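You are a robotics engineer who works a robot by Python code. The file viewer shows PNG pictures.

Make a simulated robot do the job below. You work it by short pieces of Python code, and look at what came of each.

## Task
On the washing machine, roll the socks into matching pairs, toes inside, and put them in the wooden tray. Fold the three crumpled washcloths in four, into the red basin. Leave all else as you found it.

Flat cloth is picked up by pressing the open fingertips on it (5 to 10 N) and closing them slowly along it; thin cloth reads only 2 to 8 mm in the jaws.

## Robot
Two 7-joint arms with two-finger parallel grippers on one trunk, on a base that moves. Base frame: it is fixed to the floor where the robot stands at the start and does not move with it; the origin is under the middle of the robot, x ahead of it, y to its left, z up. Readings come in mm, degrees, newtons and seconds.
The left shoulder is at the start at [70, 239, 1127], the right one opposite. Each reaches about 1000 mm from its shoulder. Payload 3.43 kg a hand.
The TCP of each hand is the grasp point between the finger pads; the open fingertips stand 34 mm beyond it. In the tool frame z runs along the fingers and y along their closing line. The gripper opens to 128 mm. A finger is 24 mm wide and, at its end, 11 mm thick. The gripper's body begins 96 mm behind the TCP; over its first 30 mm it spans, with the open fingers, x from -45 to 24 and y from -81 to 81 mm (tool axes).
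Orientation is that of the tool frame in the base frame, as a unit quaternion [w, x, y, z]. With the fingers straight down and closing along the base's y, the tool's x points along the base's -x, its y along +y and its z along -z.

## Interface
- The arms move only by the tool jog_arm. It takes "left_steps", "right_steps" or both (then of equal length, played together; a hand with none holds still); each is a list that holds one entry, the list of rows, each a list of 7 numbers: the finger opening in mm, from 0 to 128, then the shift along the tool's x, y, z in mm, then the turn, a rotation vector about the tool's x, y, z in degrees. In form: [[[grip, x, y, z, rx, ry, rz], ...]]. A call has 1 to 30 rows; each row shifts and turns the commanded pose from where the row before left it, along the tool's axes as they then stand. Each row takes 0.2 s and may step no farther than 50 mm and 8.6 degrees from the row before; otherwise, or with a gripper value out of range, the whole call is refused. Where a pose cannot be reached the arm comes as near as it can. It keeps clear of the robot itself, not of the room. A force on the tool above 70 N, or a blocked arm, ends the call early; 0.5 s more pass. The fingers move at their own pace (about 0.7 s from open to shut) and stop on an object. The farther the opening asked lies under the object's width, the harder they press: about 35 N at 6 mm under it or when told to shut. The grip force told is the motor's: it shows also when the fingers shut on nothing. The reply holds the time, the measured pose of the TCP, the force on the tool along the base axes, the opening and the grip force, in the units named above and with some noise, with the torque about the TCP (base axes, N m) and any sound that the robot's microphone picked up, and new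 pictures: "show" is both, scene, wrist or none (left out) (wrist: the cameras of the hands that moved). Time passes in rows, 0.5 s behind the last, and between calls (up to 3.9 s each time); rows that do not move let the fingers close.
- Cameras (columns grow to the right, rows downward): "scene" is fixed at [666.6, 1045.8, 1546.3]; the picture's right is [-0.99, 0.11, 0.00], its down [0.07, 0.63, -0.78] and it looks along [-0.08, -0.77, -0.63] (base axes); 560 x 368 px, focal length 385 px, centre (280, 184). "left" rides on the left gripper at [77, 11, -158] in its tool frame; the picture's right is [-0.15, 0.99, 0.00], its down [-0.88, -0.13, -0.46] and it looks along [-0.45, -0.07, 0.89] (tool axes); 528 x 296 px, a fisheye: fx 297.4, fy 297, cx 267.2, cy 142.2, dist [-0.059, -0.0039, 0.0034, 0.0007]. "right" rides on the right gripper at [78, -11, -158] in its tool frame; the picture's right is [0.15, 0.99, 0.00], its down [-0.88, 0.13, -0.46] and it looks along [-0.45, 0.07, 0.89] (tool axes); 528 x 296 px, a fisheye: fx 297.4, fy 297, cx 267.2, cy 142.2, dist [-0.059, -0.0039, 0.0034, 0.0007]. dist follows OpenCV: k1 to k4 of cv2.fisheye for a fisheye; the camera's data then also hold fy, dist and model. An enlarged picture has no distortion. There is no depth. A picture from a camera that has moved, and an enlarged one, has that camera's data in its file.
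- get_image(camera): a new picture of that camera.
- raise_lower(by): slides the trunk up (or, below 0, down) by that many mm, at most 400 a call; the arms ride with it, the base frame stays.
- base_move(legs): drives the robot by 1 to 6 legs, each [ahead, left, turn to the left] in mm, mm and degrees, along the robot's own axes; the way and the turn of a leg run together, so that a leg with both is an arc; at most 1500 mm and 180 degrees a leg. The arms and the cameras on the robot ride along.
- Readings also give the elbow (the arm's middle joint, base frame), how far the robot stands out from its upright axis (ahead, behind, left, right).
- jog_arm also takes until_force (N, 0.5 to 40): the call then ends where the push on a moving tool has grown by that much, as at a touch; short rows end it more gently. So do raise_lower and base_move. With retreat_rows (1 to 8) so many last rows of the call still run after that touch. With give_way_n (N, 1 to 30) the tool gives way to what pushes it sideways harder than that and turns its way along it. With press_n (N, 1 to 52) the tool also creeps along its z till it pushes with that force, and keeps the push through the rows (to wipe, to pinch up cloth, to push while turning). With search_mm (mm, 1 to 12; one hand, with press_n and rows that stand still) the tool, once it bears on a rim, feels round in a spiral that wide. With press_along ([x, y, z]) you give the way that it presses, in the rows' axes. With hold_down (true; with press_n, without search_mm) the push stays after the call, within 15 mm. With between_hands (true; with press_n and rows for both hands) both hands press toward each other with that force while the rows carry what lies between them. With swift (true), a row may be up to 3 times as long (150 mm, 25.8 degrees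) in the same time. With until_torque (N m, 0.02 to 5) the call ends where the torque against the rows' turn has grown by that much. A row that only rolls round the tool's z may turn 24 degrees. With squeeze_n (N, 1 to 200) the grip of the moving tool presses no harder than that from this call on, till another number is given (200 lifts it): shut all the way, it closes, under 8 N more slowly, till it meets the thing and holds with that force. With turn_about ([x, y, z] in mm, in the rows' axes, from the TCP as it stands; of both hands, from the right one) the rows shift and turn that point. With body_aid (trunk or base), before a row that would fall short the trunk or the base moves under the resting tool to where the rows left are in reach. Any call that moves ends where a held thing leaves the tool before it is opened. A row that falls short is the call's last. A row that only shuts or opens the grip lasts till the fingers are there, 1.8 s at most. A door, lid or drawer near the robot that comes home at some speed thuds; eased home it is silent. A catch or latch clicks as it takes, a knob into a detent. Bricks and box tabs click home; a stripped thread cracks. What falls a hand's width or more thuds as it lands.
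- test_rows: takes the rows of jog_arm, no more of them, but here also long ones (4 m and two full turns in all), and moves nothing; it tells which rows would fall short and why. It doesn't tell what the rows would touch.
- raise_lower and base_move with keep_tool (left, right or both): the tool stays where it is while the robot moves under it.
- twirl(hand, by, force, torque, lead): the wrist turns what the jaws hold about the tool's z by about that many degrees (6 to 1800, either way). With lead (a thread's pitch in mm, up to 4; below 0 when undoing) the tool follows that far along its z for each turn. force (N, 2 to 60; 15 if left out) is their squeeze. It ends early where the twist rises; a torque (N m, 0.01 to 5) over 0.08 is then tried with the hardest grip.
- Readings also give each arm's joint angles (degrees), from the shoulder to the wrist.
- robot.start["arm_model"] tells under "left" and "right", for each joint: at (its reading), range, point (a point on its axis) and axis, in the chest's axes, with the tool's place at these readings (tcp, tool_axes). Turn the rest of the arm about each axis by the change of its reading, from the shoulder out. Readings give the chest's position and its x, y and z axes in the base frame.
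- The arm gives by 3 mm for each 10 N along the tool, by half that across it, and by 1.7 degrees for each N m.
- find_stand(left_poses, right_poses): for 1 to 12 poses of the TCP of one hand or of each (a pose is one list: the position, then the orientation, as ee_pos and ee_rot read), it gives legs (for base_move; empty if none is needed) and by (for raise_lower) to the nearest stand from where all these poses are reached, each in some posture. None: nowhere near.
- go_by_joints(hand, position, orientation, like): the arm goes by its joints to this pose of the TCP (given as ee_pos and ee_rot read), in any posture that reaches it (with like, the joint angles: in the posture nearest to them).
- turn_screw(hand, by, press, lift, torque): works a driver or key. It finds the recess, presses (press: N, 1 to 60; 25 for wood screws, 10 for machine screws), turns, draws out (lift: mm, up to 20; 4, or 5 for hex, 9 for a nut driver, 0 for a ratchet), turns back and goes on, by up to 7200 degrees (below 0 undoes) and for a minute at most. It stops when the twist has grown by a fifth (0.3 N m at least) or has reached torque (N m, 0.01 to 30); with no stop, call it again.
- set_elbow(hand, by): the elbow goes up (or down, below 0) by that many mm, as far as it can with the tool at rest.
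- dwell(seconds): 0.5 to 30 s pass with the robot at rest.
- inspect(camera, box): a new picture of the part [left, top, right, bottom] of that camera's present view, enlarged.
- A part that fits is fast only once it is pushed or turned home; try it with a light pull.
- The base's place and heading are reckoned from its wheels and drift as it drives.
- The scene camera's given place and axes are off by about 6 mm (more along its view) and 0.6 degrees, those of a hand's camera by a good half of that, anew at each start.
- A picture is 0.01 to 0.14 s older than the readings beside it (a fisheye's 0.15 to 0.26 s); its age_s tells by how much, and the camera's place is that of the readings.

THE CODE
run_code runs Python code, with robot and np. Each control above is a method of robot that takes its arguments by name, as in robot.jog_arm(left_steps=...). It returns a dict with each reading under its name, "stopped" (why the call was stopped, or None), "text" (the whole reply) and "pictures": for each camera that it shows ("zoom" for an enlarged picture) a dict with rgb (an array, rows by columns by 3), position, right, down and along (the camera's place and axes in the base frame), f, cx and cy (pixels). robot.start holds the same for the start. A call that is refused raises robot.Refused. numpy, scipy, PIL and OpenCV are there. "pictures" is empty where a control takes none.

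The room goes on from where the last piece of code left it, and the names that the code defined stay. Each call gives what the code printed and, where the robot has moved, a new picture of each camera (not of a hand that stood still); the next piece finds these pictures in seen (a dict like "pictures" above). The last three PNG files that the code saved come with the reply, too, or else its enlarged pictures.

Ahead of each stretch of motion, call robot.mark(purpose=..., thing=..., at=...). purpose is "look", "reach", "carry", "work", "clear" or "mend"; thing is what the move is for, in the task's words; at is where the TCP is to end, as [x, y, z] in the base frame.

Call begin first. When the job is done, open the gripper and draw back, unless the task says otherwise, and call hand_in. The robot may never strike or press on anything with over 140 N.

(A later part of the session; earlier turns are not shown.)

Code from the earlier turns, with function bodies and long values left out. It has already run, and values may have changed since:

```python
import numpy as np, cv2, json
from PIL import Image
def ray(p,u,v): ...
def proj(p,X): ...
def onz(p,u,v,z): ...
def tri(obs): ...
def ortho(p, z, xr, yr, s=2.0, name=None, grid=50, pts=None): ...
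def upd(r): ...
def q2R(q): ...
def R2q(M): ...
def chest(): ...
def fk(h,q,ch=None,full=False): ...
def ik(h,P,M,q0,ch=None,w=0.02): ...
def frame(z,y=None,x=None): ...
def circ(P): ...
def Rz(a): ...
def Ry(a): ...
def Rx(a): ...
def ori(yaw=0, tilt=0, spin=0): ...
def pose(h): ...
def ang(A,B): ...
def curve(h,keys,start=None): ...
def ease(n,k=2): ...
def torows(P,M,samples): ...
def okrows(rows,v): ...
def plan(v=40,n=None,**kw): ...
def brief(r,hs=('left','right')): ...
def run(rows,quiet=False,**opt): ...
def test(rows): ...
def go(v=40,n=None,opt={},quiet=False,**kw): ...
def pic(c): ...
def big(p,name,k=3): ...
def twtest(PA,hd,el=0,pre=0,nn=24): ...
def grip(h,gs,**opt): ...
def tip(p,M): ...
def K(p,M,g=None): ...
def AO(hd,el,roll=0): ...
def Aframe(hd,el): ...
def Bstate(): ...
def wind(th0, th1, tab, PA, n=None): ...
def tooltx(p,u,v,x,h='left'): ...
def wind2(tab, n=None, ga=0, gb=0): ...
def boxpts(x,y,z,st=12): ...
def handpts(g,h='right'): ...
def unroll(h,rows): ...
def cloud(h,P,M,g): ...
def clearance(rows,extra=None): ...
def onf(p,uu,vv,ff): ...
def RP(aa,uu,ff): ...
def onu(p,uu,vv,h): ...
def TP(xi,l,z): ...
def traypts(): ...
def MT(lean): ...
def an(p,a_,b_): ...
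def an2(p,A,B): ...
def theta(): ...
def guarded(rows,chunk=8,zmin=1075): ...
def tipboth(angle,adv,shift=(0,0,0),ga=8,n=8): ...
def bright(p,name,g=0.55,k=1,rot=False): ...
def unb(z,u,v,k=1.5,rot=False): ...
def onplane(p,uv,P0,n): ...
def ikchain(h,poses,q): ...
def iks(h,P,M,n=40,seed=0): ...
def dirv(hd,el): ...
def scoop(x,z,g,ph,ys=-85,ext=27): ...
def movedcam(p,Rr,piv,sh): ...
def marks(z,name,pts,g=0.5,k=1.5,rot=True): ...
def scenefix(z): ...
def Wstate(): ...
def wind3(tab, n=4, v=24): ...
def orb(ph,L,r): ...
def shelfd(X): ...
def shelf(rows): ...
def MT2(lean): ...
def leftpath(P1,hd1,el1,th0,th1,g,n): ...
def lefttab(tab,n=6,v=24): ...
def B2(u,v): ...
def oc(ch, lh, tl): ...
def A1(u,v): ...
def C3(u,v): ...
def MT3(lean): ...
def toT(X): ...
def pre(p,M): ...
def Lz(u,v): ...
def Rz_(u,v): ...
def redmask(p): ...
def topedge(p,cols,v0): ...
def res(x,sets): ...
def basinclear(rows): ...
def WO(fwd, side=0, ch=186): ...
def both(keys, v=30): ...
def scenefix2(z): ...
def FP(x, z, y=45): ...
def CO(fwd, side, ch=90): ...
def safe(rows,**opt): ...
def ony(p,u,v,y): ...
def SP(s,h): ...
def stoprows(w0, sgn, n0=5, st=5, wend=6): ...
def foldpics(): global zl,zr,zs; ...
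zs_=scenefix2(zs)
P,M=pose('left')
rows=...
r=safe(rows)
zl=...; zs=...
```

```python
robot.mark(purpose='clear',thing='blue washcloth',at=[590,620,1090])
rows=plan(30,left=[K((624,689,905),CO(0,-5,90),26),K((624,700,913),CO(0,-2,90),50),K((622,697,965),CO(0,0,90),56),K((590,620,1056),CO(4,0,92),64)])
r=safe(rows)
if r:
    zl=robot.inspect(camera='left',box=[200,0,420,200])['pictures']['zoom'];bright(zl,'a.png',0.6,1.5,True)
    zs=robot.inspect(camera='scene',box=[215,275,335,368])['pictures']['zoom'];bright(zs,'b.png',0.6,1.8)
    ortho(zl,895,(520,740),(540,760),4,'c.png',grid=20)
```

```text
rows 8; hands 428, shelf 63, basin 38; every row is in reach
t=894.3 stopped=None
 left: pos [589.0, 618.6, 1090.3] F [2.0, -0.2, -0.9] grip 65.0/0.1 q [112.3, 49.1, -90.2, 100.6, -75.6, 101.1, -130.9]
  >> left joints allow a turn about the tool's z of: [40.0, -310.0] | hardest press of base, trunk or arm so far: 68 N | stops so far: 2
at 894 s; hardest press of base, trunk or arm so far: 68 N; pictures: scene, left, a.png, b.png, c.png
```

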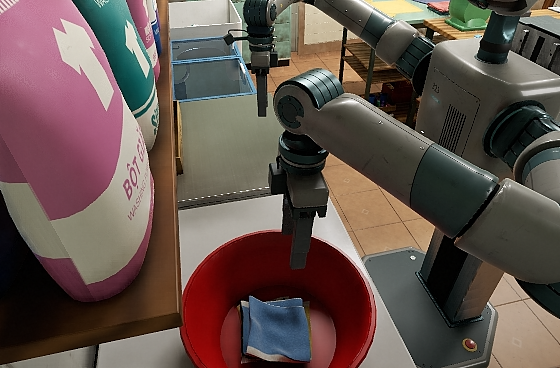

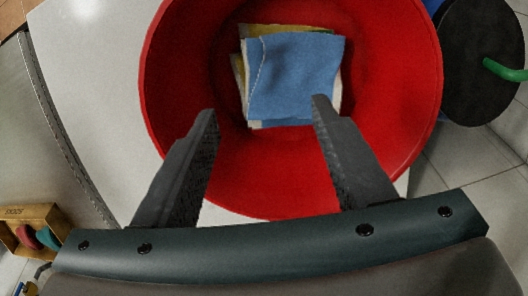

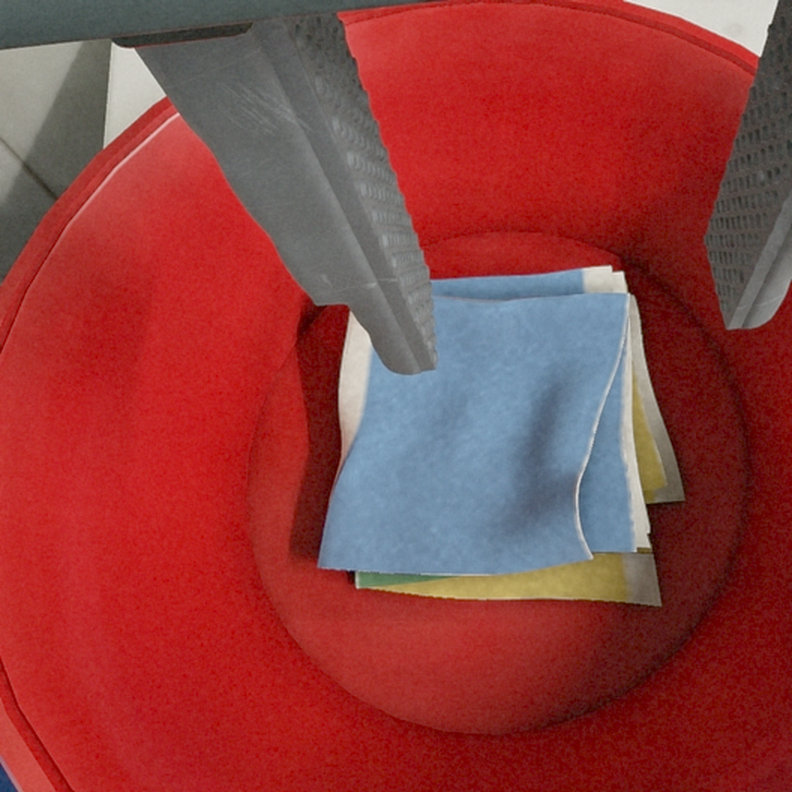

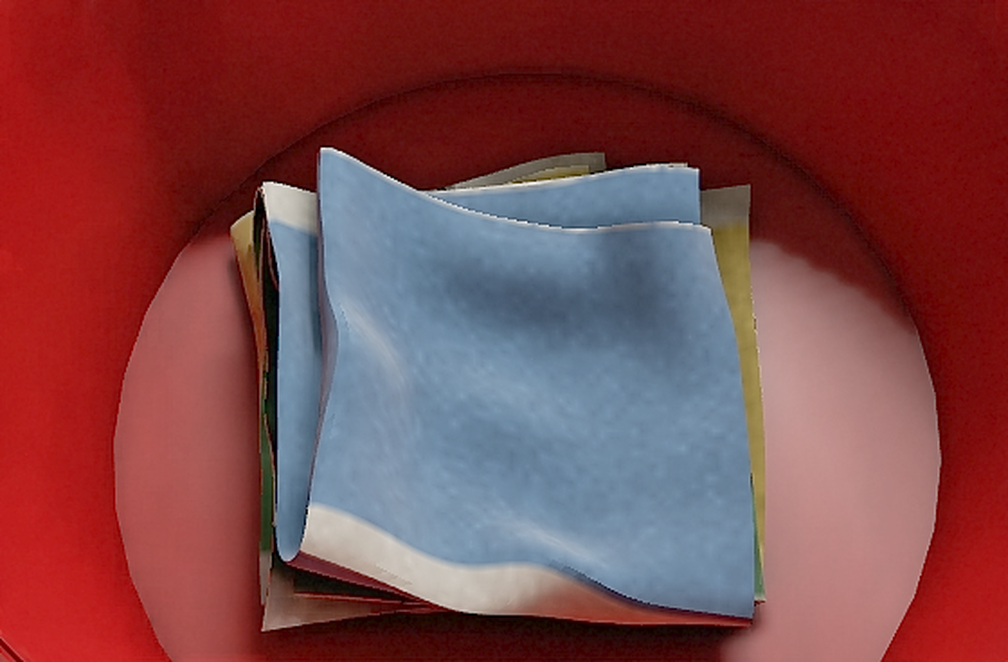

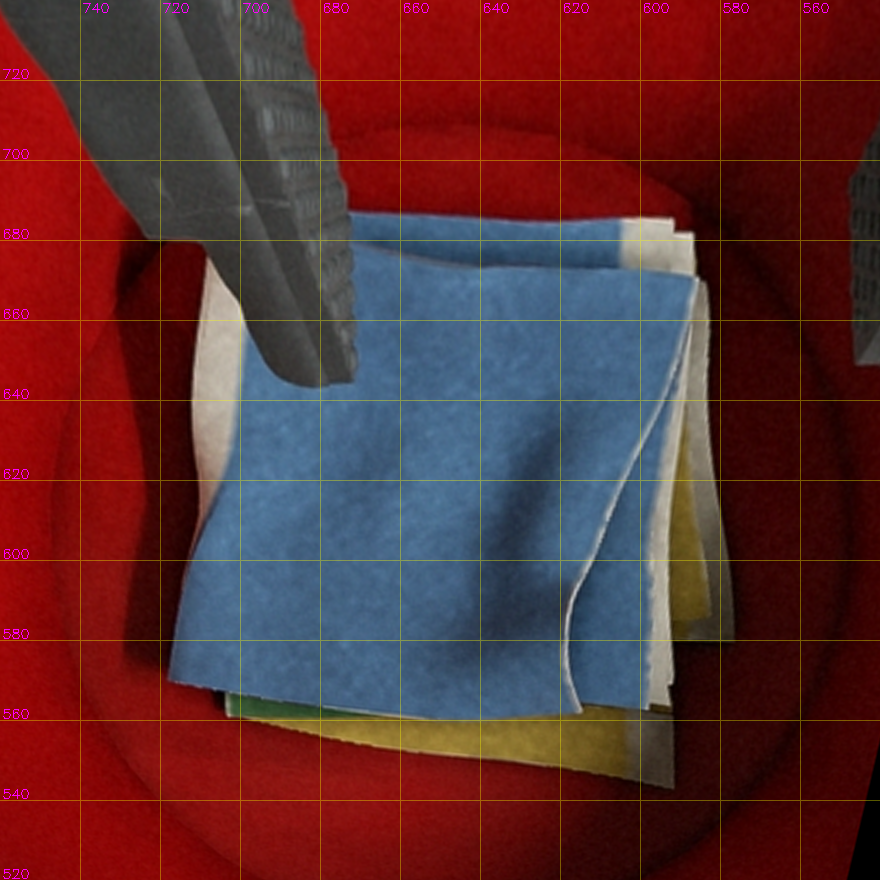

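```python
robot.mark(purpose='clear',thing='washcloths and socks',at=[500,480,1130])
rows=plan(36,left=[K((520,470,1100),CO(14,-4,92),80)],right=[K((540,-60,1090),oc(215,10,12),80)])
r=safe(rows)
pl=pic('left');pr=pic('right');bright(pr,'c.png',0.7,2)
T=np.array([955,-35,870.])
for nm,c,p in(('a.png','right',pr),('b.png','left',pl)):
    u,v=proj(p,T);print(c,u,v)
    box=[int(np.clip(u-60,0,528)),int(np.clip(v-60,0,296)),int(np.clip(u+60,0,528)),int(np.clip(v+60,0,296))]
    try:
        z=robot.inspect(camera=c,box=box)['pictures']['zoom'];bright(z,nm,0.7,1.5)
    except Exception as e: print(e)
```

```text
rows 8; hands 375, shelf 116, basin 97; every row is in reach
t=897.3 stopped=None
 left: pos [510.4, 472.4, 1132.3] F [2.3, -1.6, -1.4] grip 80.2/0.1 q [119.0, 42.7, -84.9, 120.9, -71.5, 92.3, -104.2]
 right: pos [532.9, -61.0, 1123.6] F [0.2, 0.8, 0.0] grip 80.2/0.0 q [143.4, 67.0, -113.8, 122.6, -68.8, 93.6, 113.8]
  >> left joints allow a turn about the tool's z of: [70.0, -300.0] | right joints allow a turn about the tool's z of: [60.0, -290.0] | hardest press of base, trunk or arm so far: 68 N | stops so far: 2
right 117.90779025717814 -62.0909911414183
the box must be [left, top, right, bottom]
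left 110.37235266810438 211.44837713575123
at 897 s; hardest press of base, trunk or arm so far: 68 N; pictures: scene, right, left, c.png, b.png
```

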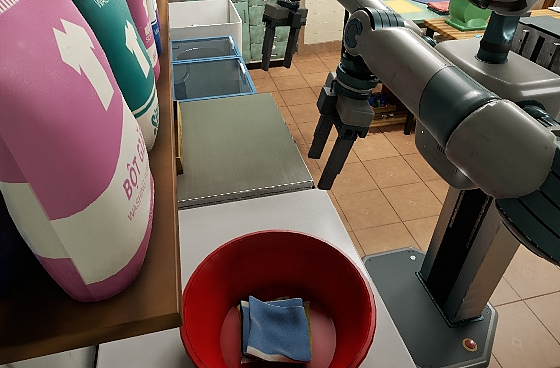

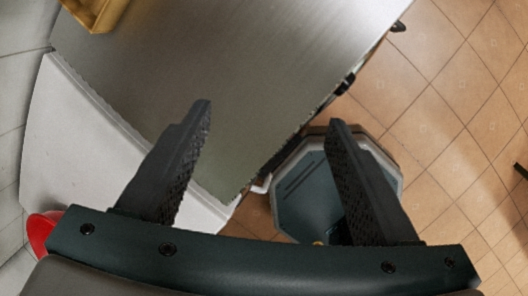

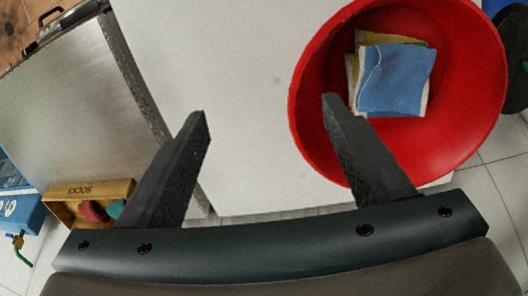

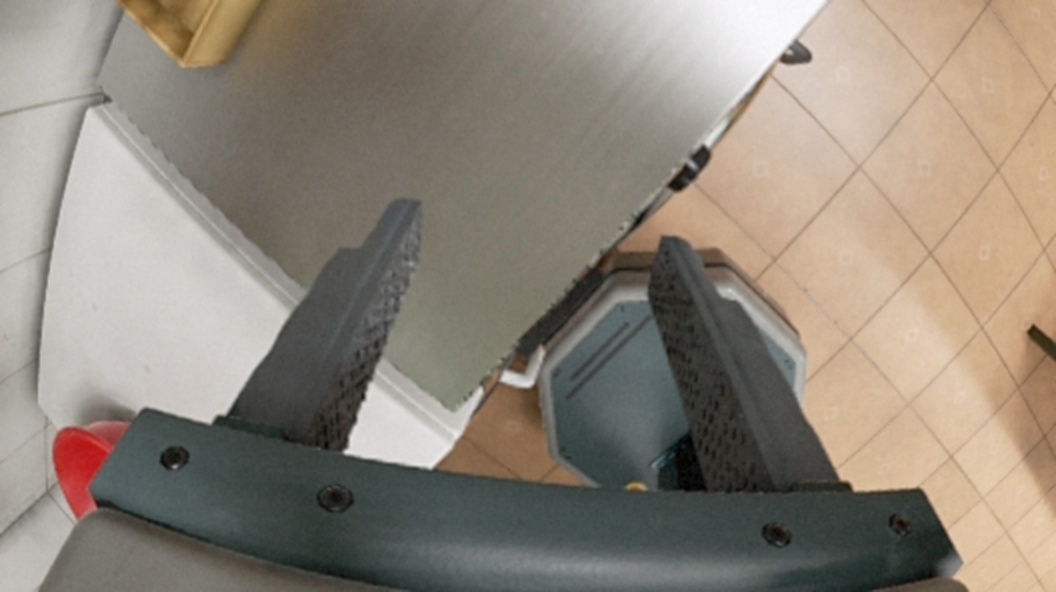

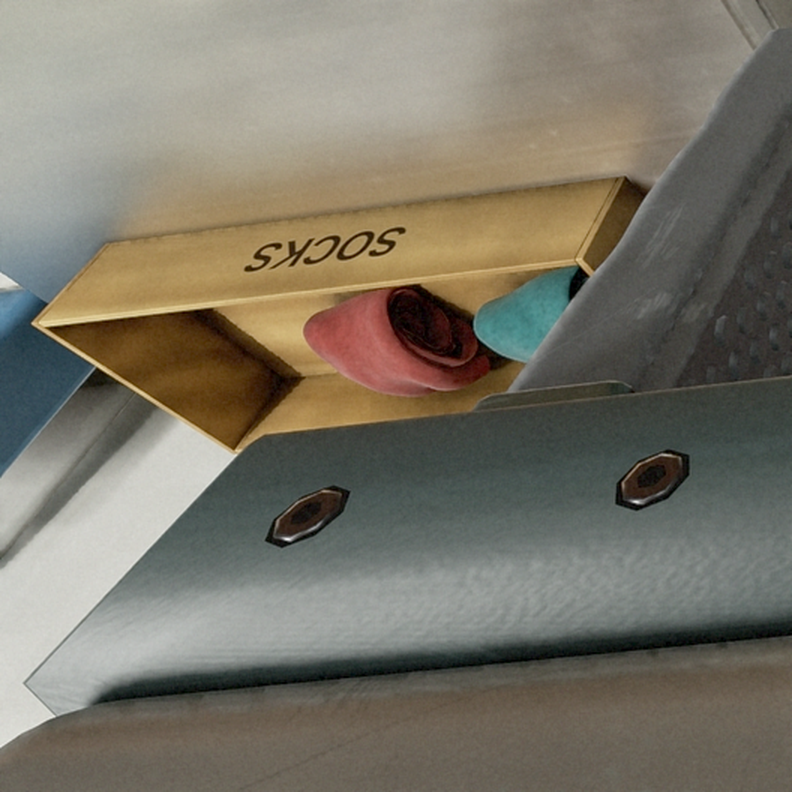

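```python
p0=robot.start['pictures']['scene'];p1=pic('scene')
a=p0['rgb'].astype(float);b=p1['rgb'].astype(float)
d=np.clip(np.abs(a-b).max(2)*3,0,255).astype(np.uint8)
im=np.vstack([np.hstack([p0['rgb'],p1['rgb']]),np.hstack([np.dstack([d]*3),((a+b)/2).astype(np.uint8)])])
Image.fromarray(im).resize((1680,1104),Image.LANCZOS).save('a.png')
zs=robot.inspect(camera='scene',box=[215,275,335,368])['pictures']['zoom'];bright(zs,'b.png',0.6,1.5)
```

```text
at 897 s; hardest press of base, trunk or arm so far: 68 N; pictures: a.png, b.png
```

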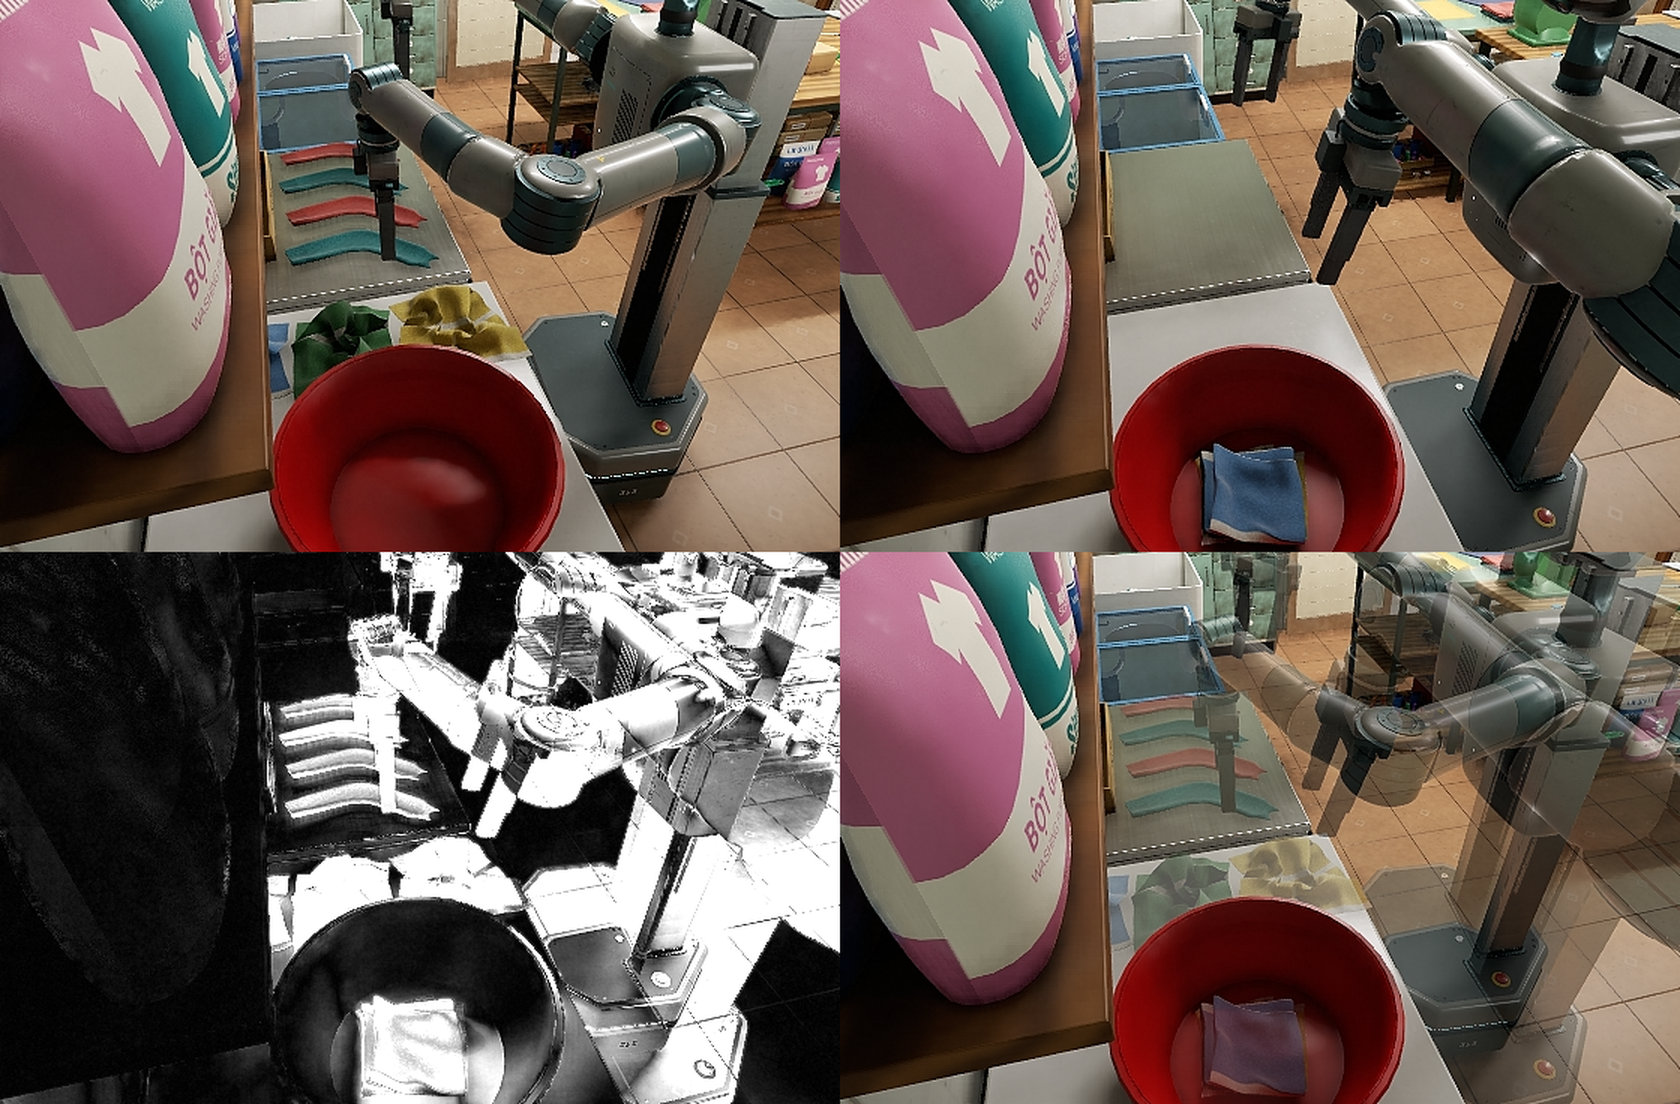

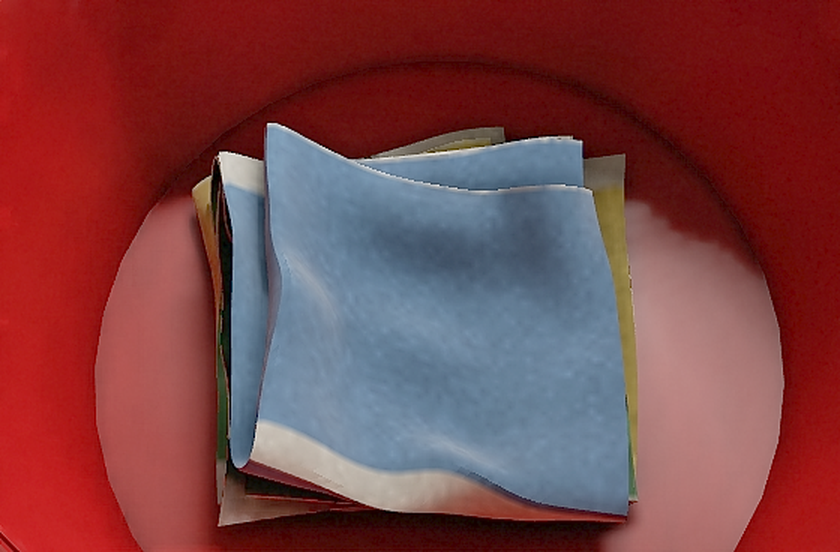

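```python
A=ortho(scenefix2(p0),851,(820,960),(-260,180),3,grid=20);B=ortho(scenefix2(p1),851,(820,960),(-260,180),3,grid=20)
Image.fromarray((255*(np.vstack([A,B])/255.)**0.6).astype(np.uint8)).save('a.png')
c=lambda p:np.array(Image.fromarray(p['rgb'][90:185,165:200]).resize((350,950),Image.LANCZOS))
Image.fromarray((255*(np.hstack([c(p0),c(p1)])/255.)**0.6).astype(np.uint8)).save('b.png')
```

```text
at 897 s; hardest press of base, trunk or arm so far: 68 N; pictures: a.png, b.png
```

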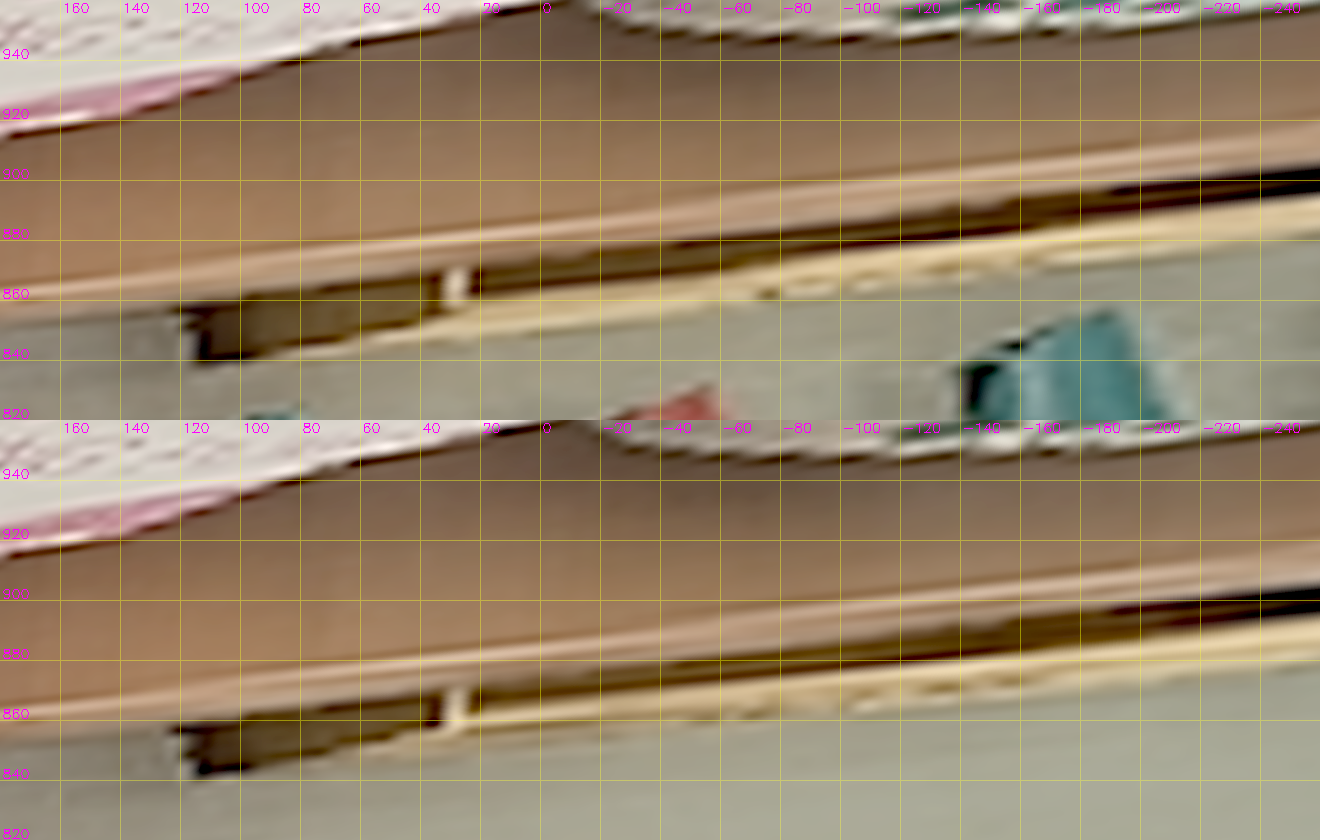

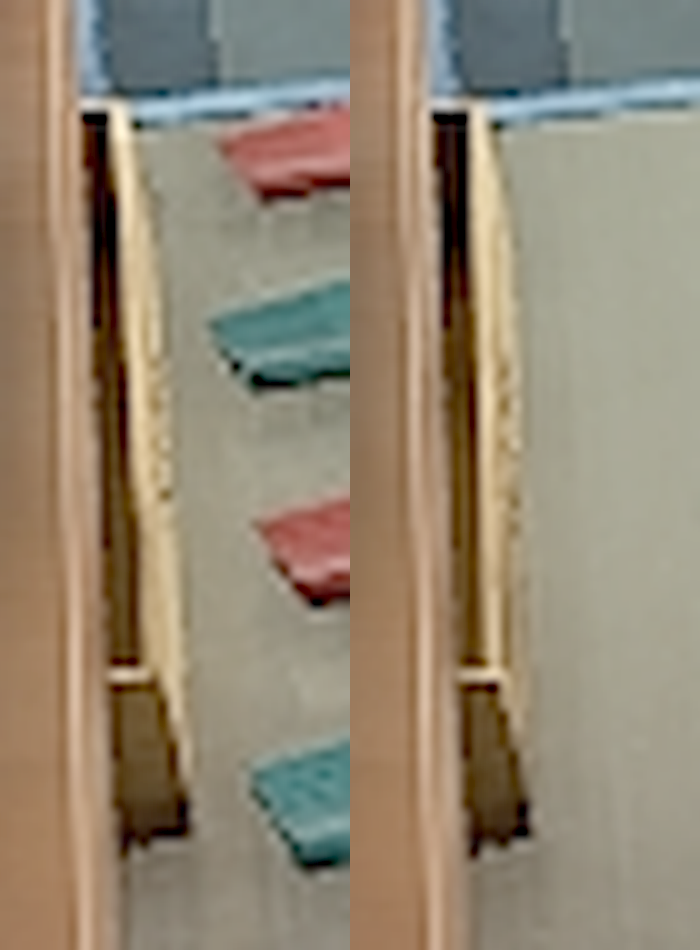

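Request:
hand_in()

```text
Handed in.
```

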